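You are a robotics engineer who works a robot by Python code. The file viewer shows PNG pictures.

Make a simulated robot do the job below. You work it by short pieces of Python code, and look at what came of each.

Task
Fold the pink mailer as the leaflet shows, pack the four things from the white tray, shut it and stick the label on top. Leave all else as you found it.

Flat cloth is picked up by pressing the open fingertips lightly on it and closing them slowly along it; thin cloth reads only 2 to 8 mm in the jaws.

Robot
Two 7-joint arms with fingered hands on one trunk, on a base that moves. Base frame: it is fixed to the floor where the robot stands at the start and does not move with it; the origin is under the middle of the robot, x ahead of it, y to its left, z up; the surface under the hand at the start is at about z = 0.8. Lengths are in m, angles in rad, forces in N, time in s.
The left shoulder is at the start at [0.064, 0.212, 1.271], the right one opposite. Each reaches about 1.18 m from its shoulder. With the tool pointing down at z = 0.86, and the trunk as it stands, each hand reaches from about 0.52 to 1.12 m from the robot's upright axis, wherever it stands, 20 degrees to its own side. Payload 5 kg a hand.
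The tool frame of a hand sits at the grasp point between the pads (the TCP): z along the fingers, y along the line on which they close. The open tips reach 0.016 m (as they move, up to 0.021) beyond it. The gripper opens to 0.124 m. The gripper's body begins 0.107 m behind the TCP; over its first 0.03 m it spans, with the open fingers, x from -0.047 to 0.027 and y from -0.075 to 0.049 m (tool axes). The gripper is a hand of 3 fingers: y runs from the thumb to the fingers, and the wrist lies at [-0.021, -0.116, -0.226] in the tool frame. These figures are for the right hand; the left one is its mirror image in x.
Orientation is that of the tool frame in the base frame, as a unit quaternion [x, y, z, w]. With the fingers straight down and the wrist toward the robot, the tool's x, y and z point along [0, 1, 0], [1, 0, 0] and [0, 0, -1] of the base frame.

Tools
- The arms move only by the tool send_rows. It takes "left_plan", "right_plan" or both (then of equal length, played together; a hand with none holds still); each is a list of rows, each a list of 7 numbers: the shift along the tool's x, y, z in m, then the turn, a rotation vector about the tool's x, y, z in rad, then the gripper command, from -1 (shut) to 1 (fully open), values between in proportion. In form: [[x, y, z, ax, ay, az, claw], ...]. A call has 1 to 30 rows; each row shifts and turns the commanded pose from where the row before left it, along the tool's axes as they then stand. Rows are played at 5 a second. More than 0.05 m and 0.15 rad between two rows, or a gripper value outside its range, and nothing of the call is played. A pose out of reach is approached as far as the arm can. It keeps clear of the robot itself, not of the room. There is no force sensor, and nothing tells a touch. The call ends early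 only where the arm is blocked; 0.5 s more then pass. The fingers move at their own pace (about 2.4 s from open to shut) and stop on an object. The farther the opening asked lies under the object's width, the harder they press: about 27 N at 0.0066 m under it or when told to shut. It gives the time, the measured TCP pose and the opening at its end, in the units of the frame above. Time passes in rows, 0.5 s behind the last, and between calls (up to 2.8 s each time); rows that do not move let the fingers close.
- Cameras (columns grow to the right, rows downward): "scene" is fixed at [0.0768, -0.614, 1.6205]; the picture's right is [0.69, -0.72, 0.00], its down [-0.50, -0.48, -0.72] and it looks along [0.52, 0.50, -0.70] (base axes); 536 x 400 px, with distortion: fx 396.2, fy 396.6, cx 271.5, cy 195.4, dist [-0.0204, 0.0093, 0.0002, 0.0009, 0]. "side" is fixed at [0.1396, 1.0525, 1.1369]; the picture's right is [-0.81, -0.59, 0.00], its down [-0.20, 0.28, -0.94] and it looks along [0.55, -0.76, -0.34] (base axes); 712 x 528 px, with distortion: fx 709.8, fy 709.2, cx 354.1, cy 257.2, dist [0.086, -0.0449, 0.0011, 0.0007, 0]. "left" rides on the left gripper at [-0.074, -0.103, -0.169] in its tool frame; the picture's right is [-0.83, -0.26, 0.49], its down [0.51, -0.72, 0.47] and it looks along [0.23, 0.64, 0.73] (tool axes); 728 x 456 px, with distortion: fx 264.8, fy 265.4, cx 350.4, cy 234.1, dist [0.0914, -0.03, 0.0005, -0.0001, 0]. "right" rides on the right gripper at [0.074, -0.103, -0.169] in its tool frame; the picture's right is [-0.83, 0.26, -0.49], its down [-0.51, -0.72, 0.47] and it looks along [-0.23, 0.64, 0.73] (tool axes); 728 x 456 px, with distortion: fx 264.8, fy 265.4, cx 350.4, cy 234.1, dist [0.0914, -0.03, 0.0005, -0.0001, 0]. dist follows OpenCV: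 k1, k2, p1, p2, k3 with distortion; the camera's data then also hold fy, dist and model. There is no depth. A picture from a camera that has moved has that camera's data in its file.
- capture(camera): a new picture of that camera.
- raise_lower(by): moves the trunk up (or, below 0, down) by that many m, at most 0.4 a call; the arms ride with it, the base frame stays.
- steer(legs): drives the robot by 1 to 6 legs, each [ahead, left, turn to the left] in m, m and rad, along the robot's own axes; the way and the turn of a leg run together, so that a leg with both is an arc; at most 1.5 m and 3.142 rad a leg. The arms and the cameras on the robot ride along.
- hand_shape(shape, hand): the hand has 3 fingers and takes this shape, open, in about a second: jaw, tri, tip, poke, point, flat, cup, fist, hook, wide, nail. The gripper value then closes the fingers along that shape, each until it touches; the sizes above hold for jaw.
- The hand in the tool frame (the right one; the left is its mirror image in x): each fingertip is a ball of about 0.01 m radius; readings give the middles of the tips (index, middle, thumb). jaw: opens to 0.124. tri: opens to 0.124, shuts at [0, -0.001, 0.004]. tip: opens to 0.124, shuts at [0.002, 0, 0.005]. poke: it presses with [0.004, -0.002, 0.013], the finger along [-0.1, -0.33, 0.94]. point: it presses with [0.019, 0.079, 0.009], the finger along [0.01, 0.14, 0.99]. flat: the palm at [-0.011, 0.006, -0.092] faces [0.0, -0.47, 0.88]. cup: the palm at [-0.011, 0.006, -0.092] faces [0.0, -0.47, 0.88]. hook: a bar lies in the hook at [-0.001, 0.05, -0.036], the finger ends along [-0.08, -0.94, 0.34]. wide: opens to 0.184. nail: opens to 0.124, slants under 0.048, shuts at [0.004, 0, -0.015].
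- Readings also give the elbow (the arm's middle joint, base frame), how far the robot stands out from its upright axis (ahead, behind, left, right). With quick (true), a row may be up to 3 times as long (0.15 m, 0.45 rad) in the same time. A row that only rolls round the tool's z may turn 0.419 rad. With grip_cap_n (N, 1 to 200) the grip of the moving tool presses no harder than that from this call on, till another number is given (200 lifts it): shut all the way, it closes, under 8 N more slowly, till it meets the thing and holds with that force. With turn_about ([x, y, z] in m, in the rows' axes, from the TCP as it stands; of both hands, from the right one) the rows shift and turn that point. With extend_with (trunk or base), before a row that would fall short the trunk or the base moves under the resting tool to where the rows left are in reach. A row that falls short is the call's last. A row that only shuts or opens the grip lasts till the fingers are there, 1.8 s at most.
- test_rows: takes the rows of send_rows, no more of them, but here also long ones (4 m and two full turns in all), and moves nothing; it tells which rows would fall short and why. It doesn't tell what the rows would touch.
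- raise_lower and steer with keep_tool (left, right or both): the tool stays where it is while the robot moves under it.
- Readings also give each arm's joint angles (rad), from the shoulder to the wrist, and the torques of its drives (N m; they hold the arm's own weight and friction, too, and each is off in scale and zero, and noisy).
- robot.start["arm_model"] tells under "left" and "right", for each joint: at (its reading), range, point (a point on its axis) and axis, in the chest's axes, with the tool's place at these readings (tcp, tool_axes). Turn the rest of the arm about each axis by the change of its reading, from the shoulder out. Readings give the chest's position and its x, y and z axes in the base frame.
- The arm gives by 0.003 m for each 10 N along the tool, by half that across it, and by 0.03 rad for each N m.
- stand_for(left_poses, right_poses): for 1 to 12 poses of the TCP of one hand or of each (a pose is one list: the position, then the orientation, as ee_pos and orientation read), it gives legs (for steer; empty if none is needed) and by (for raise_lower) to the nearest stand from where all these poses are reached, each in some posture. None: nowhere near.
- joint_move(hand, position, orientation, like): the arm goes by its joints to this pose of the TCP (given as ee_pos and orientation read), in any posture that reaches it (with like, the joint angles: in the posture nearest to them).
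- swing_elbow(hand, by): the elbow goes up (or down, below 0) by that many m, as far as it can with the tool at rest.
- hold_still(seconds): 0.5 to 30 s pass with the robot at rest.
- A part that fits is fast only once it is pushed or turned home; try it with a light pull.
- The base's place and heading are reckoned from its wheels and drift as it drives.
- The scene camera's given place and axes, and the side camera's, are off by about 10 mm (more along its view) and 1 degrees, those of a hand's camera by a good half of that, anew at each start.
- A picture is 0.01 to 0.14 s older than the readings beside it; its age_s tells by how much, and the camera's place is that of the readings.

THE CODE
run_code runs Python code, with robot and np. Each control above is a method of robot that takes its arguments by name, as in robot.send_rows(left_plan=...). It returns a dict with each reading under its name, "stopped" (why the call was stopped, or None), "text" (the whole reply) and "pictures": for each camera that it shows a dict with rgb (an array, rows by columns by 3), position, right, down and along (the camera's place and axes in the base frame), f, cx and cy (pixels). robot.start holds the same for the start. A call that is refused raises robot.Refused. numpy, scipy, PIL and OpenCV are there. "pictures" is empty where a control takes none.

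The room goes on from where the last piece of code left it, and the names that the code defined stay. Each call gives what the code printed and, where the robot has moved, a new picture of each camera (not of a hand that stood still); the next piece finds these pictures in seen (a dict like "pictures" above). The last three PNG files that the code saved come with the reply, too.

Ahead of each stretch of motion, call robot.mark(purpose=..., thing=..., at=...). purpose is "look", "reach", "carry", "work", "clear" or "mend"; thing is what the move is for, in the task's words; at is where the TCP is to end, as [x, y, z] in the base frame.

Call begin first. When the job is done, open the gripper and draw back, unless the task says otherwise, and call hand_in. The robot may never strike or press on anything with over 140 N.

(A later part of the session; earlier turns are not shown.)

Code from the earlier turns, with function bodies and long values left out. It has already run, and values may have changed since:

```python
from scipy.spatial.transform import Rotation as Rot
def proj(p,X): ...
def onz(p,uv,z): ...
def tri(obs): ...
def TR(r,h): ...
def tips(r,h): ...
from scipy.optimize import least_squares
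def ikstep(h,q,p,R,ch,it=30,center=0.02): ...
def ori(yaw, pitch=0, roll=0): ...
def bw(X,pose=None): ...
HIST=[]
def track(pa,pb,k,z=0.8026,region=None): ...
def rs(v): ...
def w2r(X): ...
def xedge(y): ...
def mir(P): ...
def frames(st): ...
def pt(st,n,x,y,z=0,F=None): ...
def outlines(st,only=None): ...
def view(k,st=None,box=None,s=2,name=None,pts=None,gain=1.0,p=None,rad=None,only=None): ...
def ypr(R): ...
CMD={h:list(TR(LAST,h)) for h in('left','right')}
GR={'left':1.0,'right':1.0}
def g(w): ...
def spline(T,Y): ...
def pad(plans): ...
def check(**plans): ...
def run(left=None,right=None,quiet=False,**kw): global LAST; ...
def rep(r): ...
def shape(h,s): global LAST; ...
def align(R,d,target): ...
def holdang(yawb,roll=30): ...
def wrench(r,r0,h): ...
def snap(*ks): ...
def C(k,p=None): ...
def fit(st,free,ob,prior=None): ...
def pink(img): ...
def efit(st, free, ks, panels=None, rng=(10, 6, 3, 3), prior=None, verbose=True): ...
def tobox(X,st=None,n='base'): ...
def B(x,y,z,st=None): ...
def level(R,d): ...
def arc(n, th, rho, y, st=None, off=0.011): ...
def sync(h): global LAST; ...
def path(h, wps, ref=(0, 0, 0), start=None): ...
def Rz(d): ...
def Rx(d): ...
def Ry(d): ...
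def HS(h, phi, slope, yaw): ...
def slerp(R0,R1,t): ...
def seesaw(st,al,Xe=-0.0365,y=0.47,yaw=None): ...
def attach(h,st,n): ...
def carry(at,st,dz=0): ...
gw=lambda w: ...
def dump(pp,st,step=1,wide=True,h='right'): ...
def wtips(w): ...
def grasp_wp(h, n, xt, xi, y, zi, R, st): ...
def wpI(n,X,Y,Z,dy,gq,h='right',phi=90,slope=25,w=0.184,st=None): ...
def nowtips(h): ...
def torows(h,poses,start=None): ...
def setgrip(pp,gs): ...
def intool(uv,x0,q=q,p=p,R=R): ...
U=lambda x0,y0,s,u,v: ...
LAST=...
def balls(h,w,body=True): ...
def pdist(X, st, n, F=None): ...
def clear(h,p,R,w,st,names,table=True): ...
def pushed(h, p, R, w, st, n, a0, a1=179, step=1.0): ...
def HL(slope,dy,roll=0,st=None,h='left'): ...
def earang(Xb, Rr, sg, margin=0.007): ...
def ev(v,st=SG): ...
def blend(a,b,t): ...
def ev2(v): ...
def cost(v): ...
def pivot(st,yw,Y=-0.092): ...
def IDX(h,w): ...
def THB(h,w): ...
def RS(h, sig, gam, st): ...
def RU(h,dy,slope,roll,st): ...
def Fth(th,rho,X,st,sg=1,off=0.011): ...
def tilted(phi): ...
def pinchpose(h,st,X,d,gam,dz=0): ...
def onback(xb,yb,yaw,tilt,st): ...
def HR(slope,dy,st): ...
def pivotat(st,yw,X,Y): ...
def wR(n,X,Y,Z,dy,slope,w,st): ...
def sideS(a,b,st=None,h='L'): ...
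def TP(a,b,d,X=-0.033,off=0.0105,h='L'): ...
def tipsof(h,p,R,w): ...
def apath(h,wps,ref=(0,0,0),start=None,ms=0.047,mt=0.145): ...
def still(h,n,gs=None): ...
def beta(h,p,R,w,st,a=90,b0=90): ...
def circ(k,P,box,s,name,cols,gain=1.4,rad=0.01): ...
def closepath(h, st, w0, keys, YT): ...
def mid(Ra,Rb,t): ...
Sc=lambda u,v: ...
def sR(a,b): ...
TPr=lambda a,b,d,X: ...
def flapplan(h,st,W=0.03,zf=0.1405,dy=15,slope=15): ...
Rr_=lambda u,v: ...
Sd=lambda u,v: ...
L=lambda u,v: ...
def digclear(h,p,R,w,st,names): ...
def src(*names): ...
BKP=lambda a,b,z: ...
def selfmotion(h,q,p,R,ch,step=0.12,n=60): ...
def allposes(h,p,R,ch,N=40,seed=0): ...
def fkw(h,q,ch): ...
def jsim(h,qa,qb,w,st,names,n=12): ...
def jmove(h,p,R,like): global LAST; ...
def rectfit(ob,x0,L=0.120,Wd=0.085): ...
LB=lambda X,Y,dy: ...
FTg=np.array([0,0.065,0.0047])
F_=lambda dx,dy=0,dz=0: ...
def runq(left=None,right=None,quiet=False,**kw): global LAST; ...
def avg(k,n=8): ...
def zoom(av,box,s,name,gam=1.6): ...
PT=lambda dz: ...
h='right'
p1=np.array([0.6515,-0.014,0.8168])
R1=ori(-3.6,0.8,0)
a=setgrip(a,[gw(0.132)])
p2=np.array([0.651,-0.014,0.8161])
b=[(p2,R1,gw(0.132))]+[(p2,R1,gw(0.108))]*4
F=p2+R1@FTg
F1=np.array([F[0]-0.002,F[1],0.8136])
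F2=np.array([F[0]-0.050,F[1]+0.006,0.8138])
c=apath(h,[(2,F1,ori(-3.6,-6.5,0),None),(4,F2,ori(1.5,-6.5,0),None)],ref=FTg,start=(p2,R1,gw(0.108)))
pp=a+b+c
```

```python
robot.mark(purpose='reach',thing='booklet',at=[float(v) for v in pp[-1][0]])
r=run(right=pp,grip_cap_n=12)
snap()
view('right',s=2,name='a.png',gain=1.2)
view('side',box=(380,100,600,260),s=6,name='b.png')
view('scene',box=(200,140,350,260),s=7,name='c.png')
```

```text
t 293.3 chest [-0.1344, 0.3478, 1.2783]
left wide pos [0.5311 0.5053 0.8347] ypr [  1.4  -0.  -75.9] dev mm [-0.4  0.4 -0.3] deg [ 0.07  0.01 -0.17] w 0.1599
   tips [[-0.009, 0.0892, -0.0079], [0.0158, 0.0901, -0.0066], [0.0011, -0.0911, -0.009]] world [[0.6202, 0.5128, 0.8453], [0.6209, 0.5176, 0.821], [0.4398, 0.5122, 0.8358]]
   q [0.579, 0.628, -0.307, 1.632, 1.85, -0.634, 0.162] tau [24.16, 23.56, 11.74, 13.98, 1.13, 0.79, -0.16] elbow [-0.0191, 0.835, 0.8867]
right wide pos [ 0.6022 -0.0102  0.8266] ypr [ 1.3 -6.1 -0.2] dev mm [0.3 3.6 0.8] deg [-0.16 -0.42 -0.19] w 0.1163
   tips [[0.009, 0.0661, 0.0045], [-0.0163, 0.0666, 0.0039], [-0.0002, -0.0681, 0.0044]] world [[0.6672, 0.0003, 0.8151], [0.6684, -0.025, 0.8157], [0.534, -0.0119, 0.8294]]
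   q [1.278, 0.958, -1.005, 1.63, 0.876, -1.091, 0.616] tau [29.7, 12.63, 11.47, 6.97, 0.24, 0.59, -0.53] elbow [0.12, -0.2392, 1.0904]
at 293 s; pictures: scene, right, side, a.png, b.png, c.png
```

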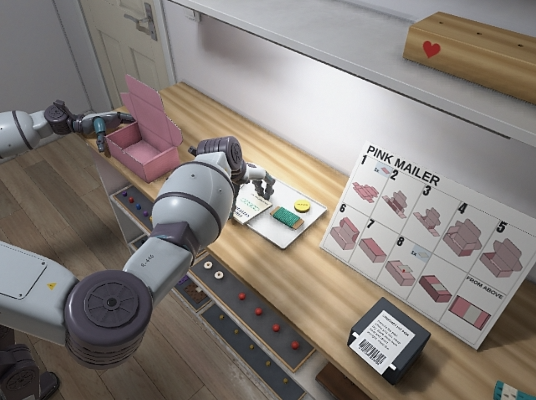

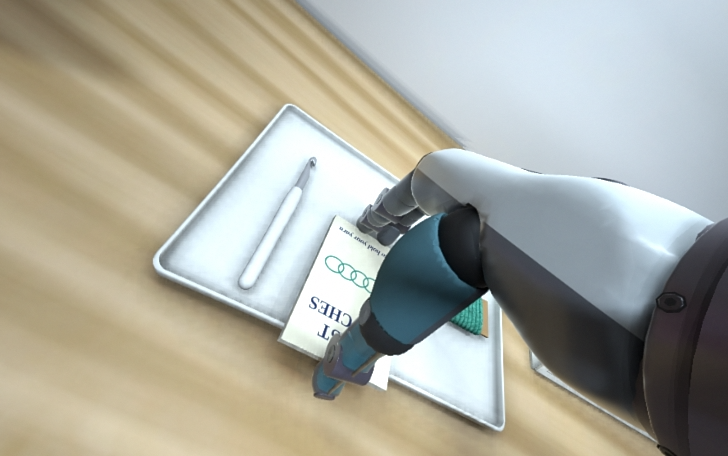

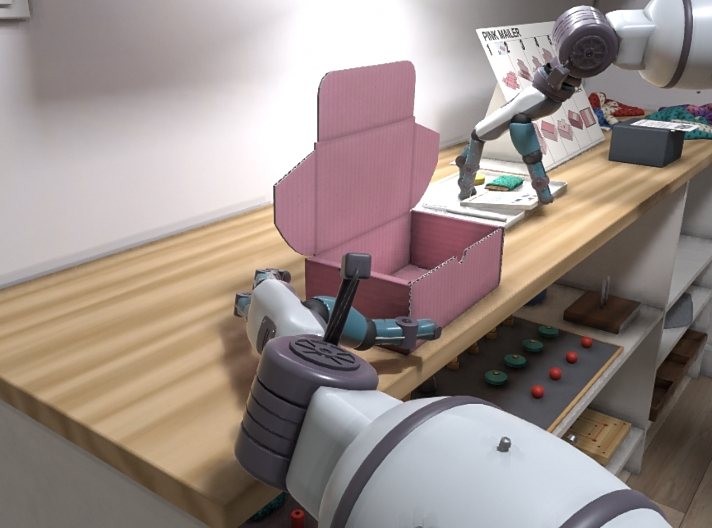

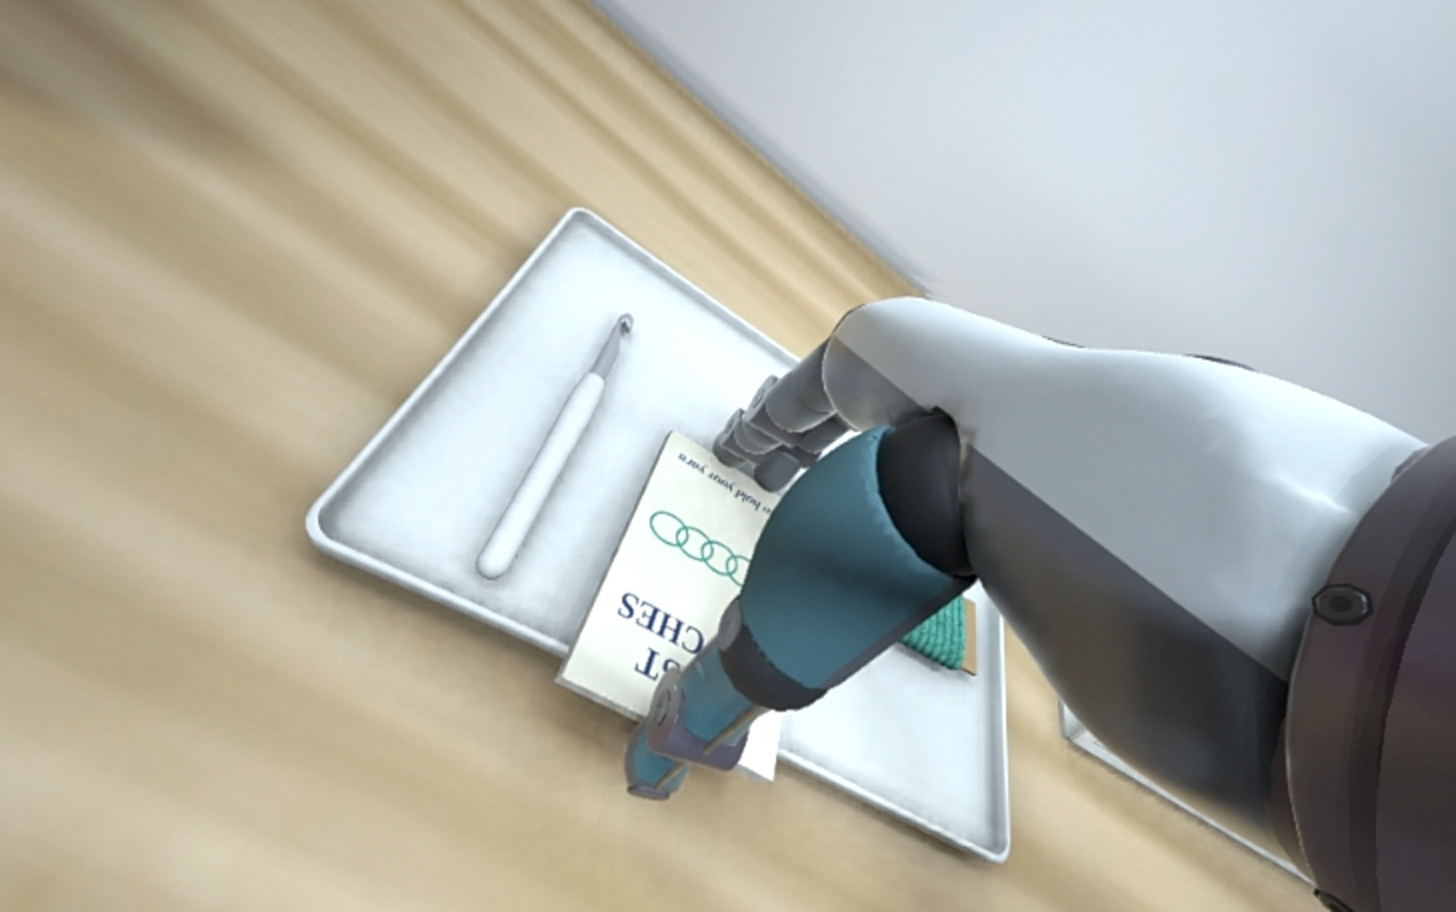

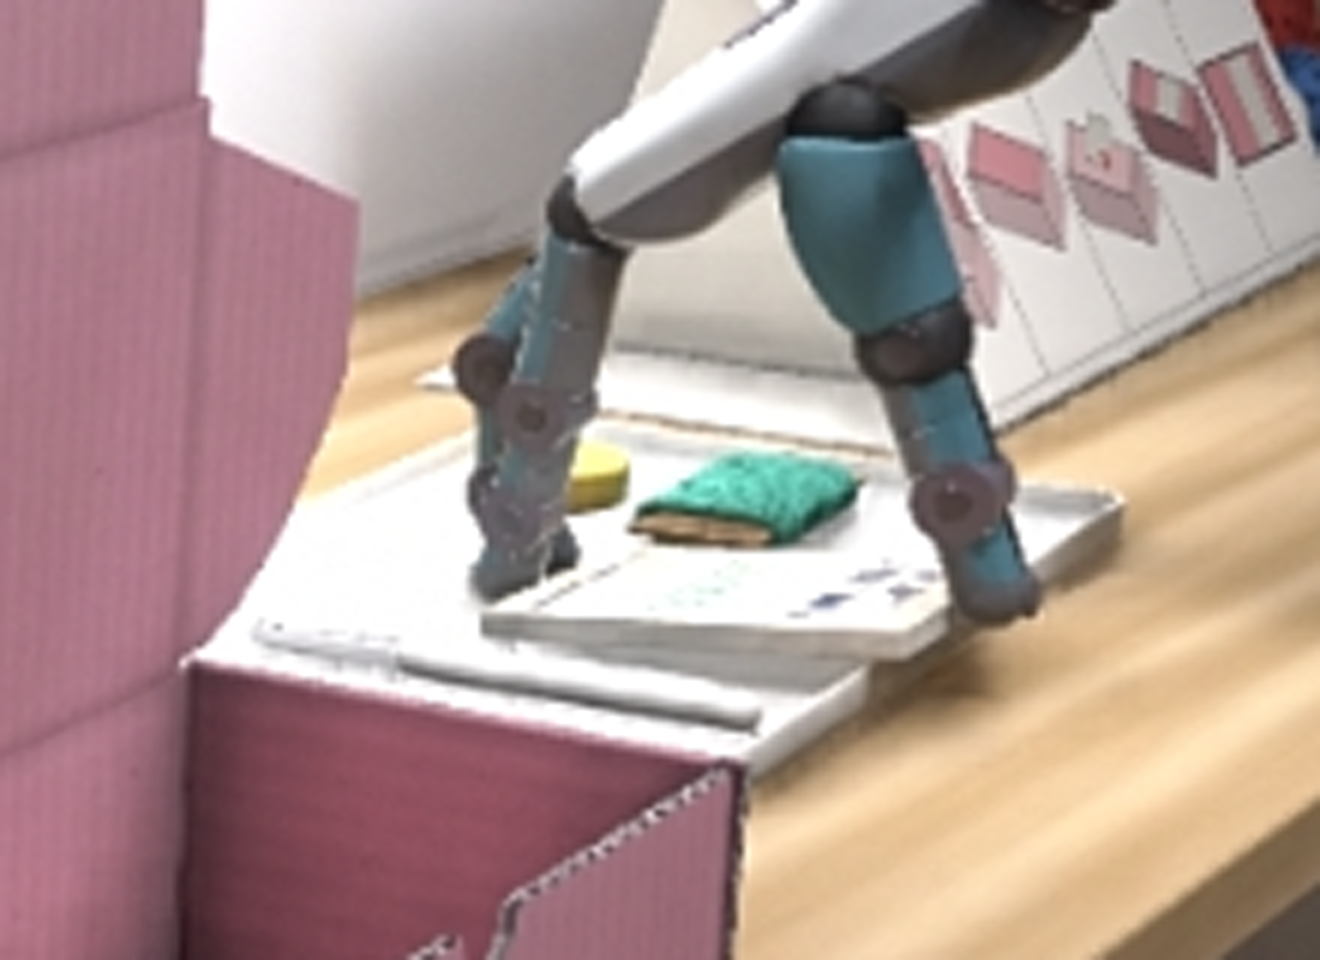

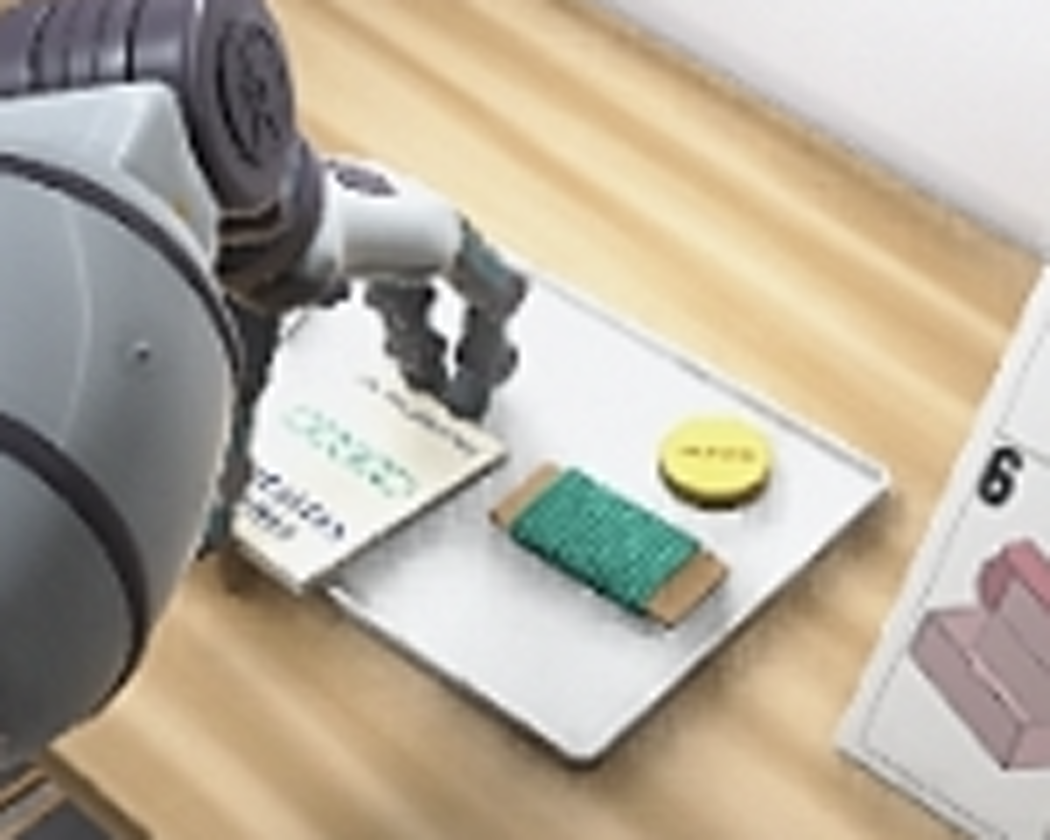

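```python
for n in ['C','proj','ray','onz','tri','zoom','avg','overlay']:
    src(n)
view('right',box=(260,190,420,410),s=6,name='a.png',gain=1.0)
view('side',box=(440,160,580,240),s=10,name='b.png')
```

```text
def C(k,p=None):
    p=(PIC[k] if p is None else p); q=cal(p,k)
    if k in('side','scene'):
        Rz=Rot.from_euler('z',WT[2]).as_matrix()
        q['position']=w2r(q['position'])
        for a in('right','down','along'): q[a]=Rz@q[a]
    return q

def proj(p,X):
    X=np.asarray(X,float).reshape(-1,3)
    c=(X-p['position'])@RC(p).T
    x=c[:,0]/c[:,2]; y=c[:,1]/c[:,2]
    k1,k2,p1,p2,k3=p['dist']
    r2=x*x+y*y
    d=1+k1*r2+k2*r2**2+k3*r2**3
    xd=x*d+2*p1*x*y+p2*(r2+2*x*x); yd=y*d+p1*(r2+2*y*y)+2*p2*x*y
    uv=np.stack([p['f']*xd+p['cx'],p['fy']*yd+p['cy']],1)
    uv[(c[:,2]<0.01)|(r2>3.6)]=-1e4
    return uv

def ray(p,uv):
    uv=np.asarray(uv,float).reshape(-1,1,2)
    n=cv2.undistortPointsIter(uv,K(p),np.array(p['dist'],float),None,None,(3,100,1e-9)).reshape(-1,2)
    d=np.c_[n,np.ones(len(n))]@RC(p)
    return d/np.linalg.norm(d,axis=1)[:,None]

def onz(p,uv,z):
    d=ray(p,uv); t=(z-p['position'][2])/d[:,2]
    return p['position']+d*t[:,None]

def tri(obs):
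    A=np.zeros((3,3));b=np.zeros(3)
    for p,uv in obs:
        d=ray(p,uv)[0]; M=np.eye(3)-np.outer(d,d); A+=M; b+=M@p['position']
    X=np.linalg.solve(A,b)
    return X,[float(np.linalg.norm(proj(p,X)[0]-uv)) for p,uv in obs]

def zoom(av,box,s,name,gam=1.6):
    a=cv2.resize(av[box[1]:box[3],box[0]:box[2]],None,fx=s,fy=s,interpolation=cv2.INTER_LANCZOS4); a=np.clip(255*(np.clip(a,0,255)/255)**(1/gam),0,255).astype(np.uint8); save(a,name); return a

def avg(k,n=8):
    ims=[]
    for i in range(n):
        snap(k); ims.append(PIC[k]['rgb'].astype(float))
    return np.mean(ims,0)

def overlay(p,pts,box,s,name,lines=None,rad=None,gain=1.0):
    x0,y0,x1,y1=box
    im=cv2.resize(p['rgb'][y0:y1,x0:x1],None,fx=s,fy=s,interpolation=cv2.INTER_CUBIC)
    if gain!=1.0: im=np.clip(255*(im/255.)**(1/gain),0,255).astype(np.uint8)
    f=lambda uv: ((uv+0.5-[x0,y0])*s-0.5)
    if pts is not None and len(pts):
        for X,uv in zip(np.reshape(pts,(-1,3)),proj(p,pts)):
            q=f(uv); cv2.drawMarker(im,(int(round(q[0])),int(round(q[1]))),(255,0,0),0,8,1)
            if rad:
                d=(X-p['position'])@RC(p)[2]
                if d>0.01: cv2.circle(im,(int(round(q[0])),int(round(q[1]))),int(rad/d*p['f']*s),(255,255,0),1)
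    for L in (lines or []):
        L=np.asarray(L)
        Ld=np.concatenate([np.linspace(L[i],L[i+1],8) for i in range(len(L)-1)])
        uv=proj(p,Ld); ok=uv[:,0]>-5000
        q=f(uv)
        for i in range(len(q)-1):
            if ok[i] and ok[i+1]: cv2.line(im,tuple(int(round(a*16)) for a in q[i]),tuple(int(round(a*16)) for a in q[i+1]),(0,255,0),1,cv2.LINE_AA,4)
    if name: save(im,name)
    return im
at 293 s; pictures: a.png, b.png
```

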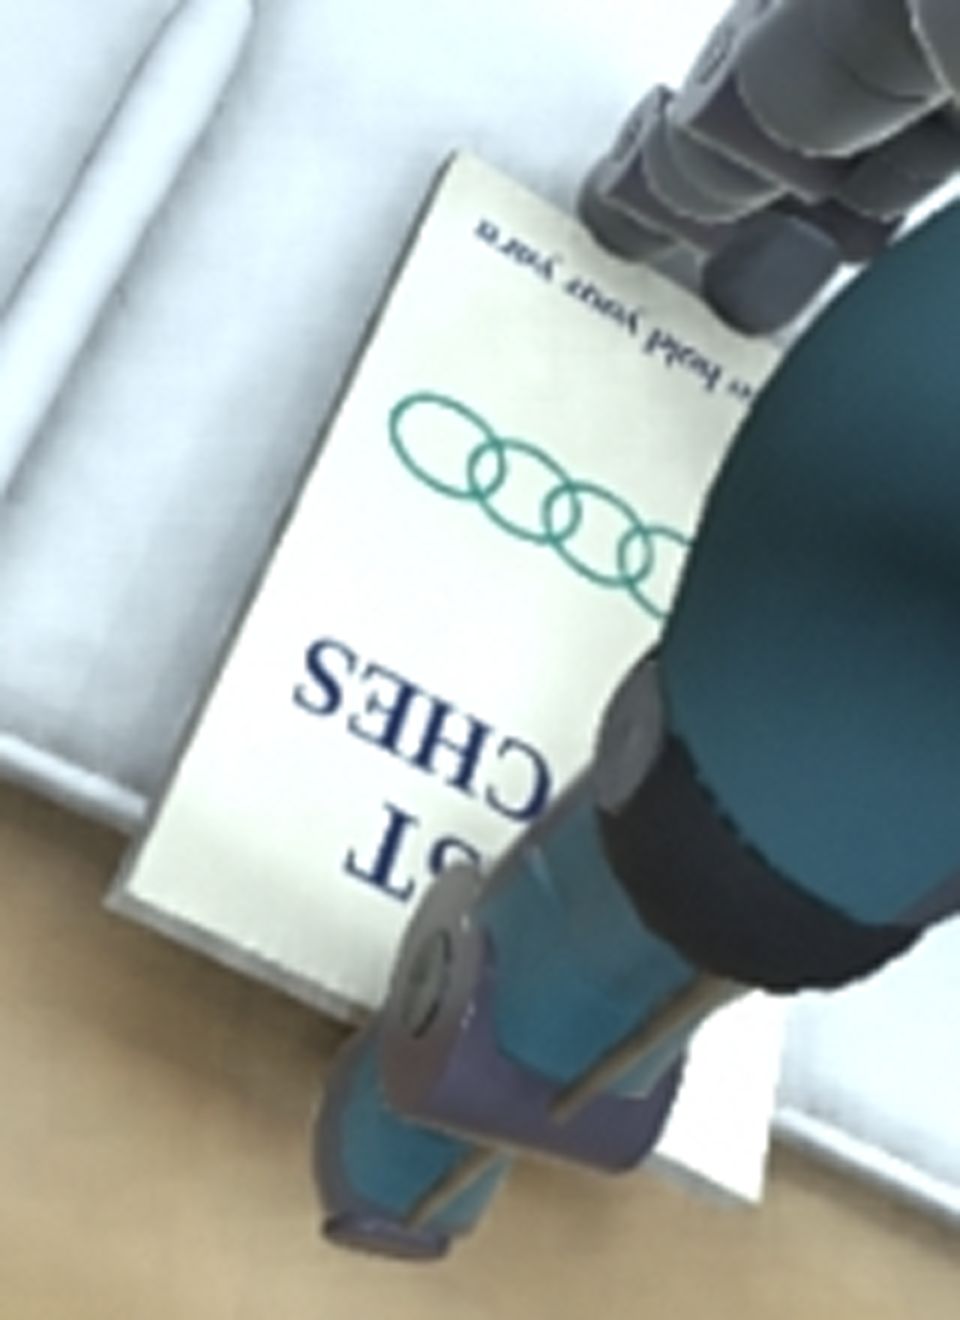

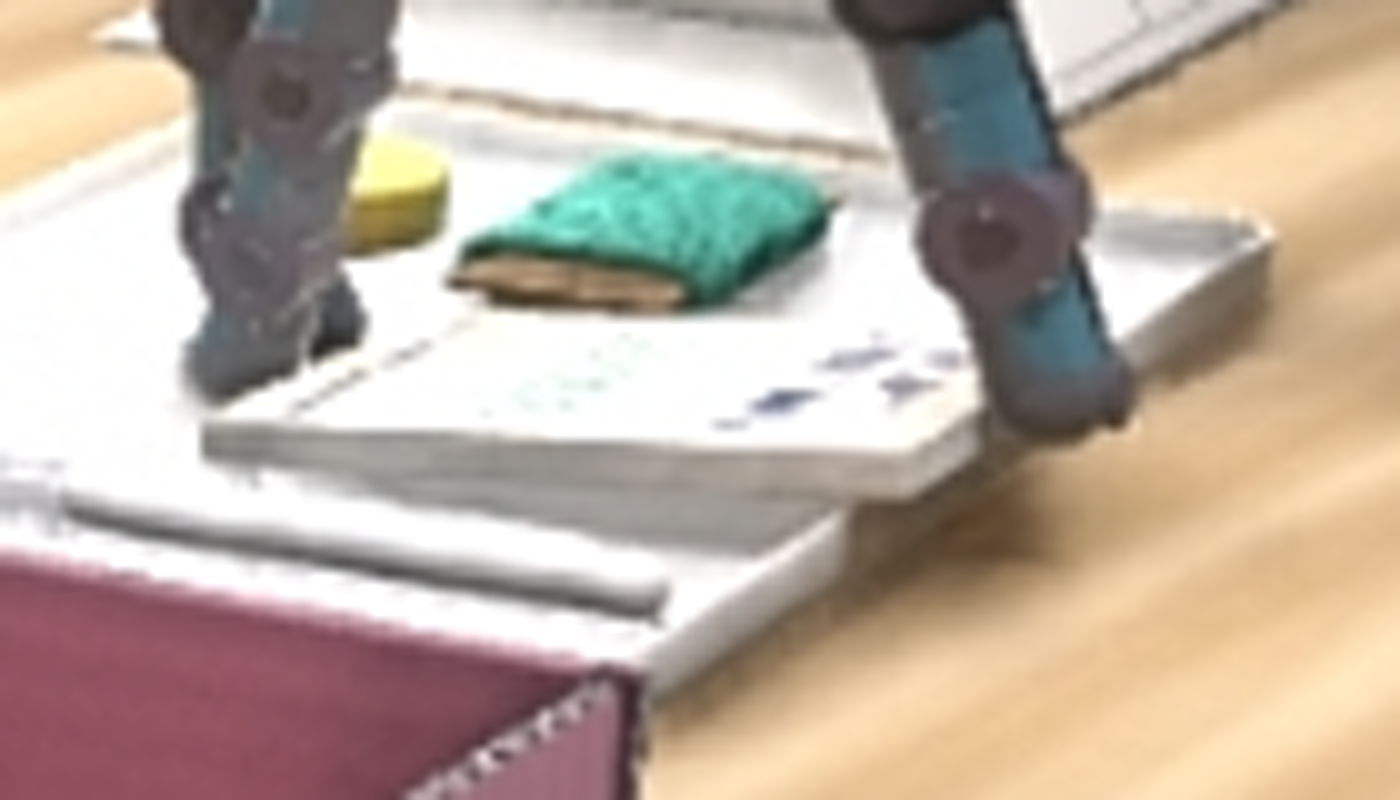

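```python
def px(box,s,uv): return (np.array(uv,float)+0.5)/s-0.5+np.array(box[:2])
qr,qs,qc=C('right'),C('side'),C('scene')
br=(260,190); bs=(440,160); bc=(200,140)
obs=[(qr,(1,1,1),px(br,6,(461,150))),(qr,(-1,1,1),px(br,6,(125,890))),(qr,(-1,1,0),px(br,6,(107,907))),(qr,(-1,-1,1),px(br,6,(760,1200))),
     (qs,(1,1,1),px(bs,10,(201,425))),(qs,(1,1,0),px(bs,10,(203,460))),(qs,(-1,1,1),px(bs,10,(912,452))),(qs,(-1,1,0),px(bs,10,(908,499))),
     (qc,(1,-1,1),px(bc,7,(508,453))),(qc,(-1,-1,1),px(bc,7,(300,582)))]
def bkpt(v,c,dims=(0.120,0.084,0.007)):
    R=(Rot.from_euler('z',v[3],degrees=True)*Rot.from_euler('y',v[4],degrees=True)*Rot.from_euler('x',v[5],degrees=True)).as_matrix()
    return v[:3]+R@np.array([c[0]*dims[0]/2,c[1]*dims[1]/2,c[2]*dims[2]])
def bkfit(obs,v0):
    f=lambda v:np.concatenate([(proj(q,bkpt(v,c))[0]-uv)*(0.5 if q is qc else 1) for q,c,uv in obs])
    s=least_squares(f,v0,x_scale=[.001]*3+[1]*3); print(np.round(s.x,4),np.round(s.fun,1)); return s.x
BK=bkfit(obs,np.array([0.6,-0.01,0.81,0,6,0]))
for c in [(1,1,0),(1,-1,0),(-1,1,0),(-1,-1,0),(1,0,1),(-1,0,1)]: print(c,np.round(bkpt(BK,c),4))
print('tri near-left top',tri([(qr,obs[1][2]),(qs,obs[6][2])]),'far-left top',tri([(qr,obs[0][2]),(qs,obs[4][2])]))
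print('rim',onz(qr,[px(br,6,(0,745)),px(br,6,(140,818)),px(br,6,(790,1125)),px(br,6,(955,1205))],0.8125))
print('tips',np.round(nowtips('right'),4))
print('tray corners',onz(qr,np.array([(308,522),(576,208),(1005,860)])/2,0.8125))
```

```text
[ 0.6014 -0.0131  0.8118  0.7901  7.0368 -1.1424] [-0.  -0.5  0.2 -0.3 -0.  -0.8 -0.1 -0.4  1.4 -0.2  1.4  0.5  0.7  0.5
  1.3  0.2  0.  -0.2 -0.2  0.1]
(1, 1, 0) [0.6602 0.0297 0.8036]
(1, -1, 0) [ 0.6616 -0.0543  0.8052]
(-1, 1, 0) [0.5411 0.0281 0.8183]
(-1, -1, 0) [ 0.5425 -0.0559  0.8199]
(1, 0, 1) [ 0.6618 -0.0121  0.8114]
(-1, 0, 1) [ 0.5427 -0.0138  0.8261]
tri near-left top (array([0.54232176, 0.02855606, 0.82585797]), [1.1629979194342508, 0.4522029112218324]) far-left top (array([0.66278895, 0.02950585, 0.80922481]), [1.084776740335081, 0.6323380523839032])
rim [[ 0.55161163  0.04623884  0.8125    ]
 [ 0.55139527  0.02791396  0.8125    ]
 [ 0.55516478 -0.0672932   0.8125    ]
 [ 0.55635093 -0.09467282  0.8125    ]]
tips [[ 0.667 -0.002  0.813]
 [ 0.668 -0.027  0.814]
 [ 0.534 -0.015  0.83 ]]
tray corners [[ 0.55221744  0.11787609  0.8125    ]
 [ 0.74263739  0.12500248  0.8125    ]
 [ 0.56138506 -0.18674205  0.8125    ]]
at 293 s; pictures: scene, side
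```

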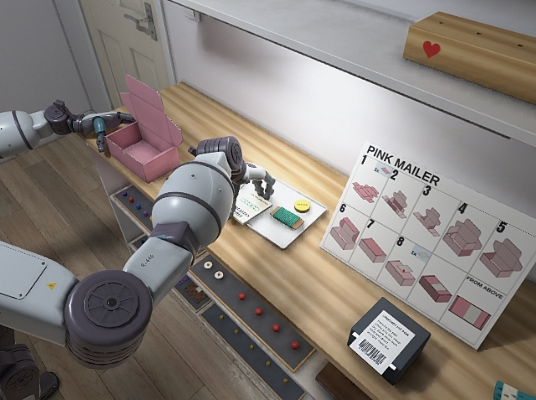

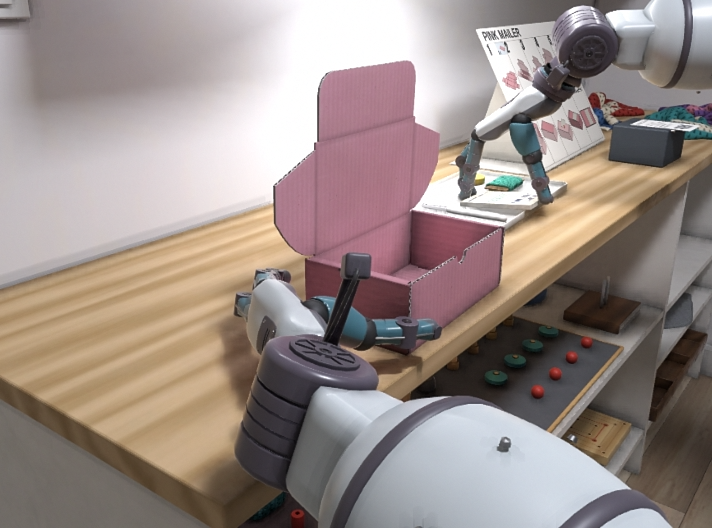

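```python
h='right'
p,R=CMD[h]; F0=p+R@FTg; print(F0)
Fa=np.array([0.5945,F0[1],0.8133]); Fb=np.array([0.5945,F0[1],0.8122])
a=apath(h,[(5,Fa,ori(1.8,-15.2,0),None)],ref=FTg)
b=apath(h,[(4,Fb,ori(1.8,-2.3,0),None)],ref=FTg,start=a[-1])
pp=a+b
for p,R,gg in pp: print(np.round(p,4),np.round(ypr(R),1),round((gg+1)*0.092,4),np.round(p+np.array(LAST['right_fingertips'])@R.T,4).tolist())
check(right=pp)
robot.mark(purpose='work',thing='booklet',at=[float(v) for v in pp[-1][0]])
r=run(right=pp)
snap()
view('right',box=(200,150,500,440),s=4,name='a.png')
view('side',box=(460,140,620,240),s=9,name='b.png')
```

```text
[ 0.66593091 -0.01208511  0.8138    ]
[ 0.5909 -0.0138  0.8273] [ 1.5 -7.9 -0. ] 0.108 [[0.6555, -0.0031, 0.8138], [0.6568, -0.0283, 0.8143], [0.5229, -0.0158, 0.8323]]
[ 0.5745 -0.0139  0.8294] [ 1.6 -9.9 -0. ] 0.108 [[0.6386, -0.0031, 0.8136], [0.6399, -0.0283, 0.8141], [0.5067, -0.016, 0.8369]]
[ 0.5568 -0.0139  0.8318] [  1.7 -12.2  -0. ] 0.108 [[0.6202, -0.0031, 0.8134], [0.6215, -0.0283, 0.8139], [0.4893, -0.0161, 0.8418]]
[ 0.5417 -0.014   0.8338] [  1.8 -14.1  -0. ] 0.108 [[0.6044, -0.0031, 0.8133], [0.6058, -0.0283, 0.8138], [0.4746, -0.0163, 0.8461]]
[ 0.533  -0.014   0.8349] [  1.8 -15.2   0. ] 0.108 [[0.5953, -0.0031, 0.8132], [0.5968, -0.0283, 0.8137], [0.4662, -0.0163, 0.8485]]
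[ 0.5321 -0.014   0.8317] [  1.8 -12.5   0. ] 0.108 [[0.5953, -0.0031, 0.813], [0.5967, -0.0283, 0.8135], [0.4647, -0.0164, 0.8421]]
[ 0.5309 -0.0141  0.8269] [ 1.8 -8.4  0. ] 0.108 [[0.5953, -0.0031, 0.8128], [0.5967, -0.0283, 0.8133], [0.463, -0.0164, 0.8325]]
[ 0.5301 -0.0141  0.8222] [ 1.8 -4.6  0. ] 0.108 [[0.5953, -0.0031, 0.8125], [0.5967, -0.0283, 0.8131], [0.4619, -0.0165, 0.8233]]
[ 0.5298 -0.0141  0.8195] [ 1.8 -2.3  0. ] 0.108 [[0.5953, -0.0031, 0.8124], [0.5966, -0.0283, 0.8129], [0.4616, -0.0165, 0.8178]]
right rows 9 max step 0.018 turn 0.070 ik err 0.0000 margin 0.66 elbow [ 0.06 -0.28  1.11] q [ 1.17  1.11 -1.02  1.86  0.78 -1.    0.77]
every row is in reach
right fingertips at the last pose, as now bent (base frame): [[0.596, -0.002, 0.812], [0.597, -0.027, 0.813], [0.461, -0.016, 0.818]]
t 295.6 chest [-0.1331, 0.3481, 1.277]
left wide pos [0.5309 0.5054 0.8348] ypr [  1.4  -0.  -75.9] dev mm [-0.6  0.5 -0.2] deg [ 0.07  0.01 -0.17] w 0.1599
   tips [[-0.009, 0.0892, -0.0079], [0.0158, 0.0901, -0.0066], [0.0011, -0.0911, -0.009]] world [[0.62, 0.5129, 0.8454], [0.6207, 0.5177, 0.8211], [0.4396, 0.5123, 0.8359]]
   q [0.583, 0.63, -0.307, 1.637, 1.847, -0.632, 0.168] tau [23.98, 23.24, 11.68, 13.59, 1.18, 0.83, -0.15] elbow [-0.0181, 0.8306, 0.8834]
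right wide pos [ 0.529  -0.0135  0.8222] ypr [ 1.6 -2.1  0.2] dev mm [-0.8  0.6  2.7] deg [ 0.2  -0.19 -0.18] w 0.1159
   tips [[0.0082, 0.0668, 0.0051], [-0.0162, 0.0667, 0.0052], [-0.0001, -0.0694, 0.003]] world [[0.5953, -0.0034, 0.8147], [0.5959, -0.0278, 0.8145], [0.4596, -0.0156, 0.8217]]
   q [1.166, 1.114, -0.998, 1.862, 0.784, -1.005, 0.768] tau [21.25, 15.29, 8.84, 4.02, 0.31, 0.41, -0.58] elbow [0.0576, -0.2808, 1.1048]
at 296 s; pictures: scene, right, side, a.png, b.png
```

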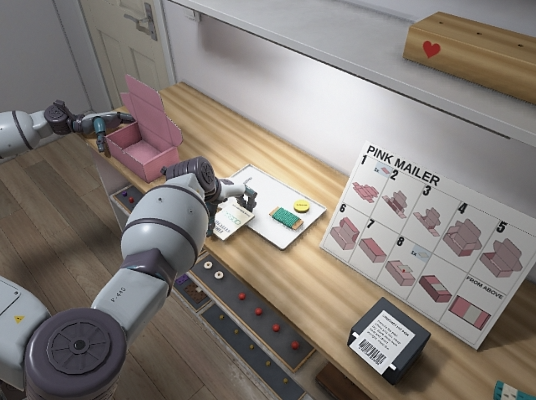

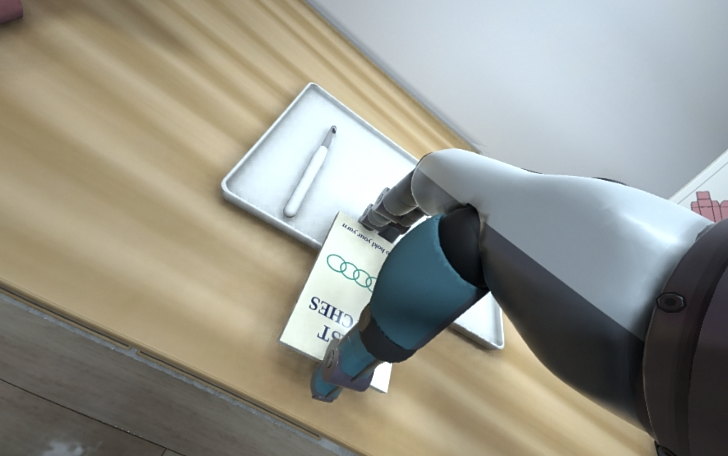

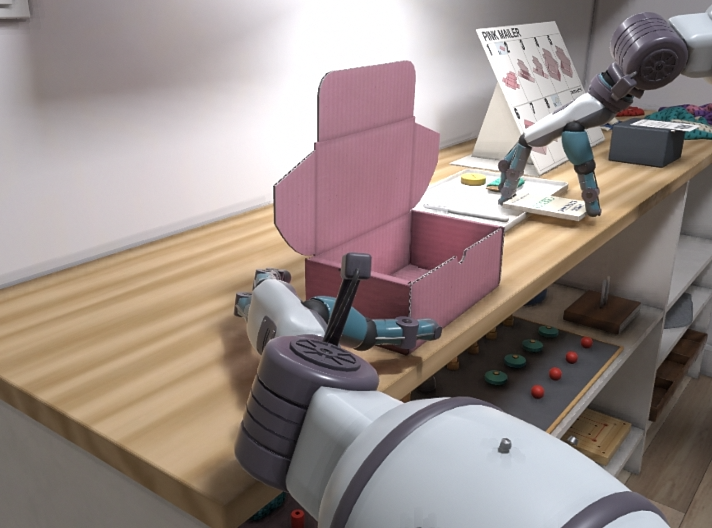

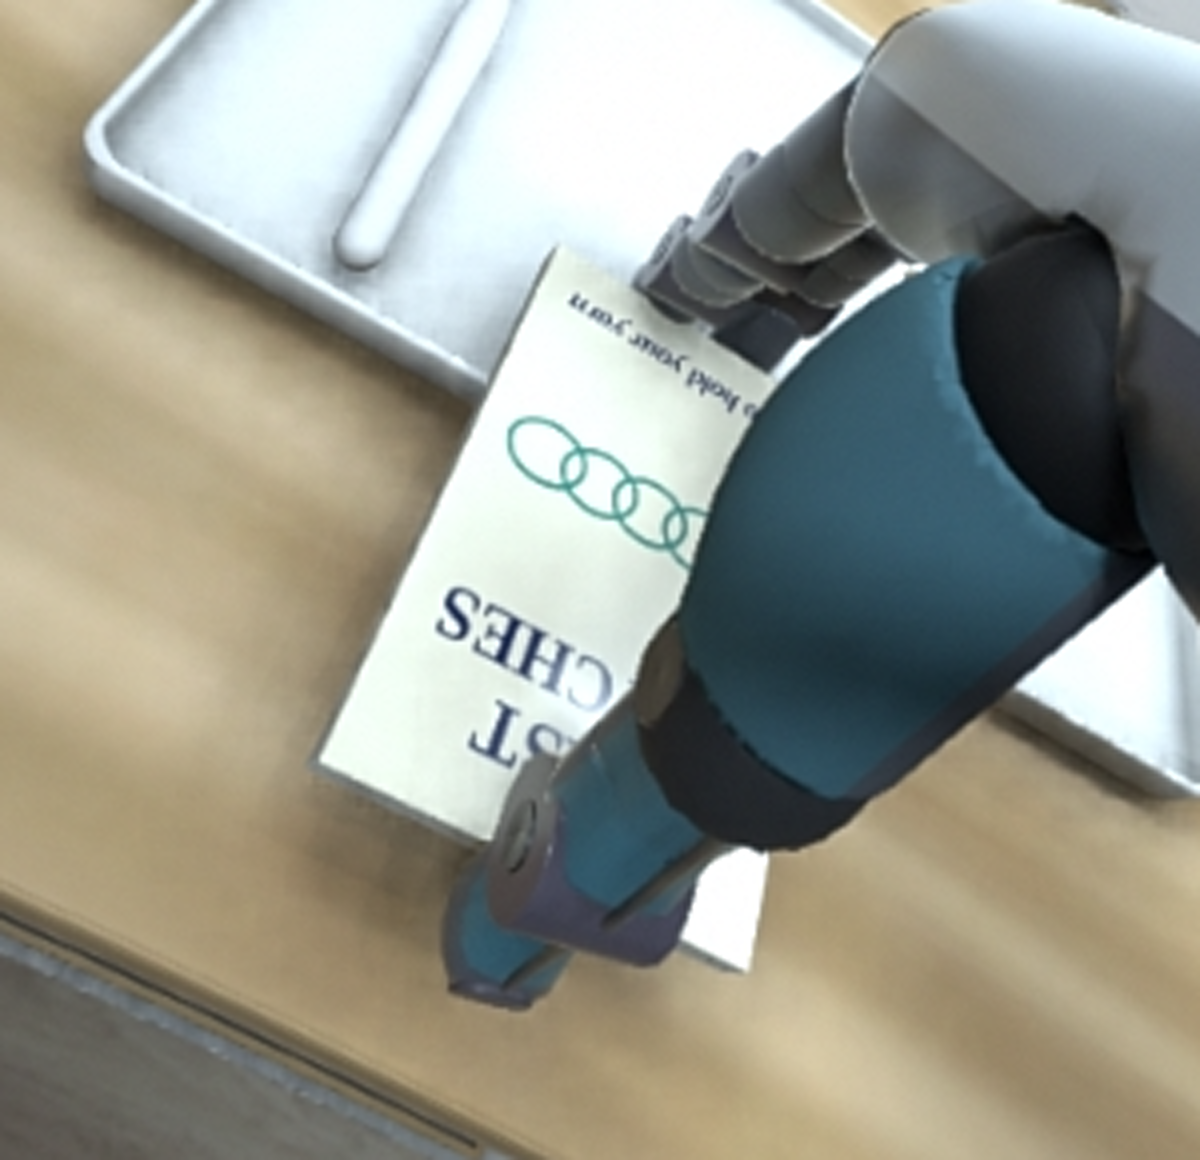

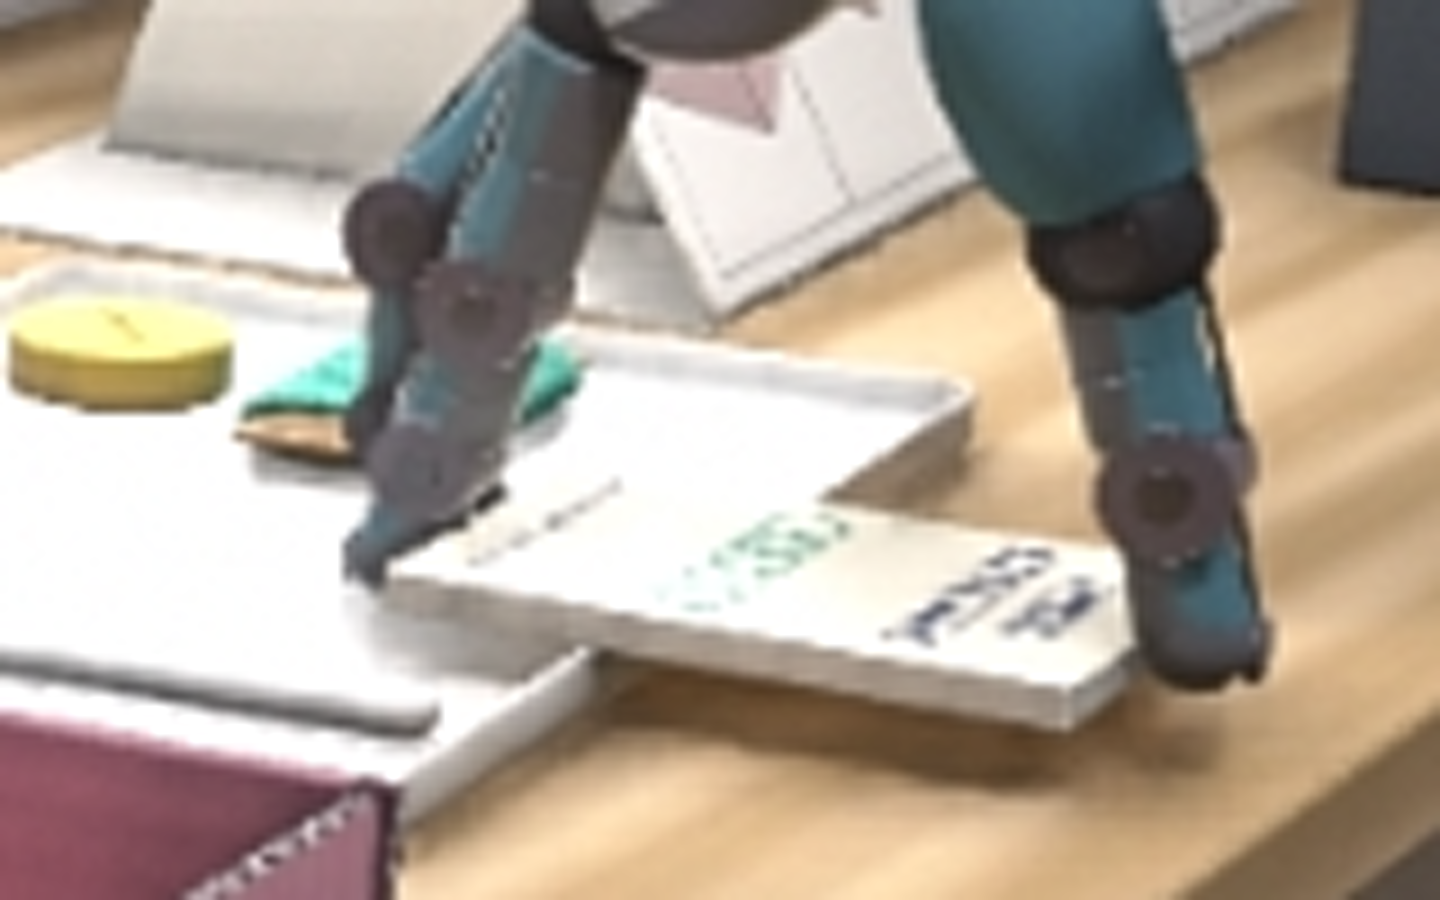

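```python
qr,qs,qc=C('right'),C('side'),C('scene')
br=(200,150); bs=(460,140)
obs=[(qr,(1,1,1),px(br,4,(560,245))),(qr,(-1,1,1),px(br,4,(320,764))),(qr,(-1,-1,1),px(br,4,(750,968))),
     (qs,(1,1,1),px(bs,9,(385,573))),(qs,(1,1,0),px(bs,9,(385,612))),(qs,(-1,1,1),px(bs,9,(1070,688))),(qs,(-1,1,0),px(bs,9,(1068,729)))]
BK=bkfit(obs,np.array([0.53,-0.01,0.81,0,0,0]))
for c in [(1,1,0),(1,-1,0),(-1,1,0),(-1,-1,0),(1,0,1),(-1,0,1)]: print(c,np.round(bkpt(BK,c),4))
p,R=TR(LAST,'right')
for c in [(1,0,1),(-1,0,1)]: print('tool',np.round(R.T@(bkpt(BK,c)-p),4))
print('rim',onz(qr,[px(br,4,(100,155)),px(br,4,(480,378)),px(br,4,(1020,700))],0.8125))
circ('side',tips(LAST,'right'),(460,140,620,240),9,'b.png',[(255,0,0),(0,255,0),(0,0,255)],gain=1.0)
print(np.round(nowtips('right'),4))
```

```text
[ 5.294e-01 -1.510e-02  8.134e-01  1.396e+00  3.000e-04 -5.268e-01] [-0.1 -0.6  0.4 -0.9 -0.   0.2  0.8  0.3  0.4  0.2  0.9  0.5  0.6  0.4]
(1, 1, 0) [0.5883 0.0283 0.813 ]
(1, -1, 0) [ 0.5904 -0.0557  0.8138]
(-1, 1, 0) [0.4684 0.0254 0.813 ]
(-1, -1, 0) [ 0.4704 -0.0586  0.8138]
(1, 0, 1) [ 0.5893 -0.0136  0.8204]
(-1, 0, 1) [ 0.4694 -0.0165  0.8204]
tool [-0.0018  0.0603 -0.0004]
tool [-0.0014 -0.0596  0.004 ]
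rim [[ 0.54840279  0.11406455  0.8125    ]
 [ 0.55015726  0.02943018  0.8125    ]
 [ 0.55347547 -0.1232397   0.8125    ]]
[[ 0.596 -0.003  0.812]
 [ 0.597 -0.027  0.812]
 [ 0.459 -0.016  0.819]]
at 296 s; pictures: scene, side, b.png
```

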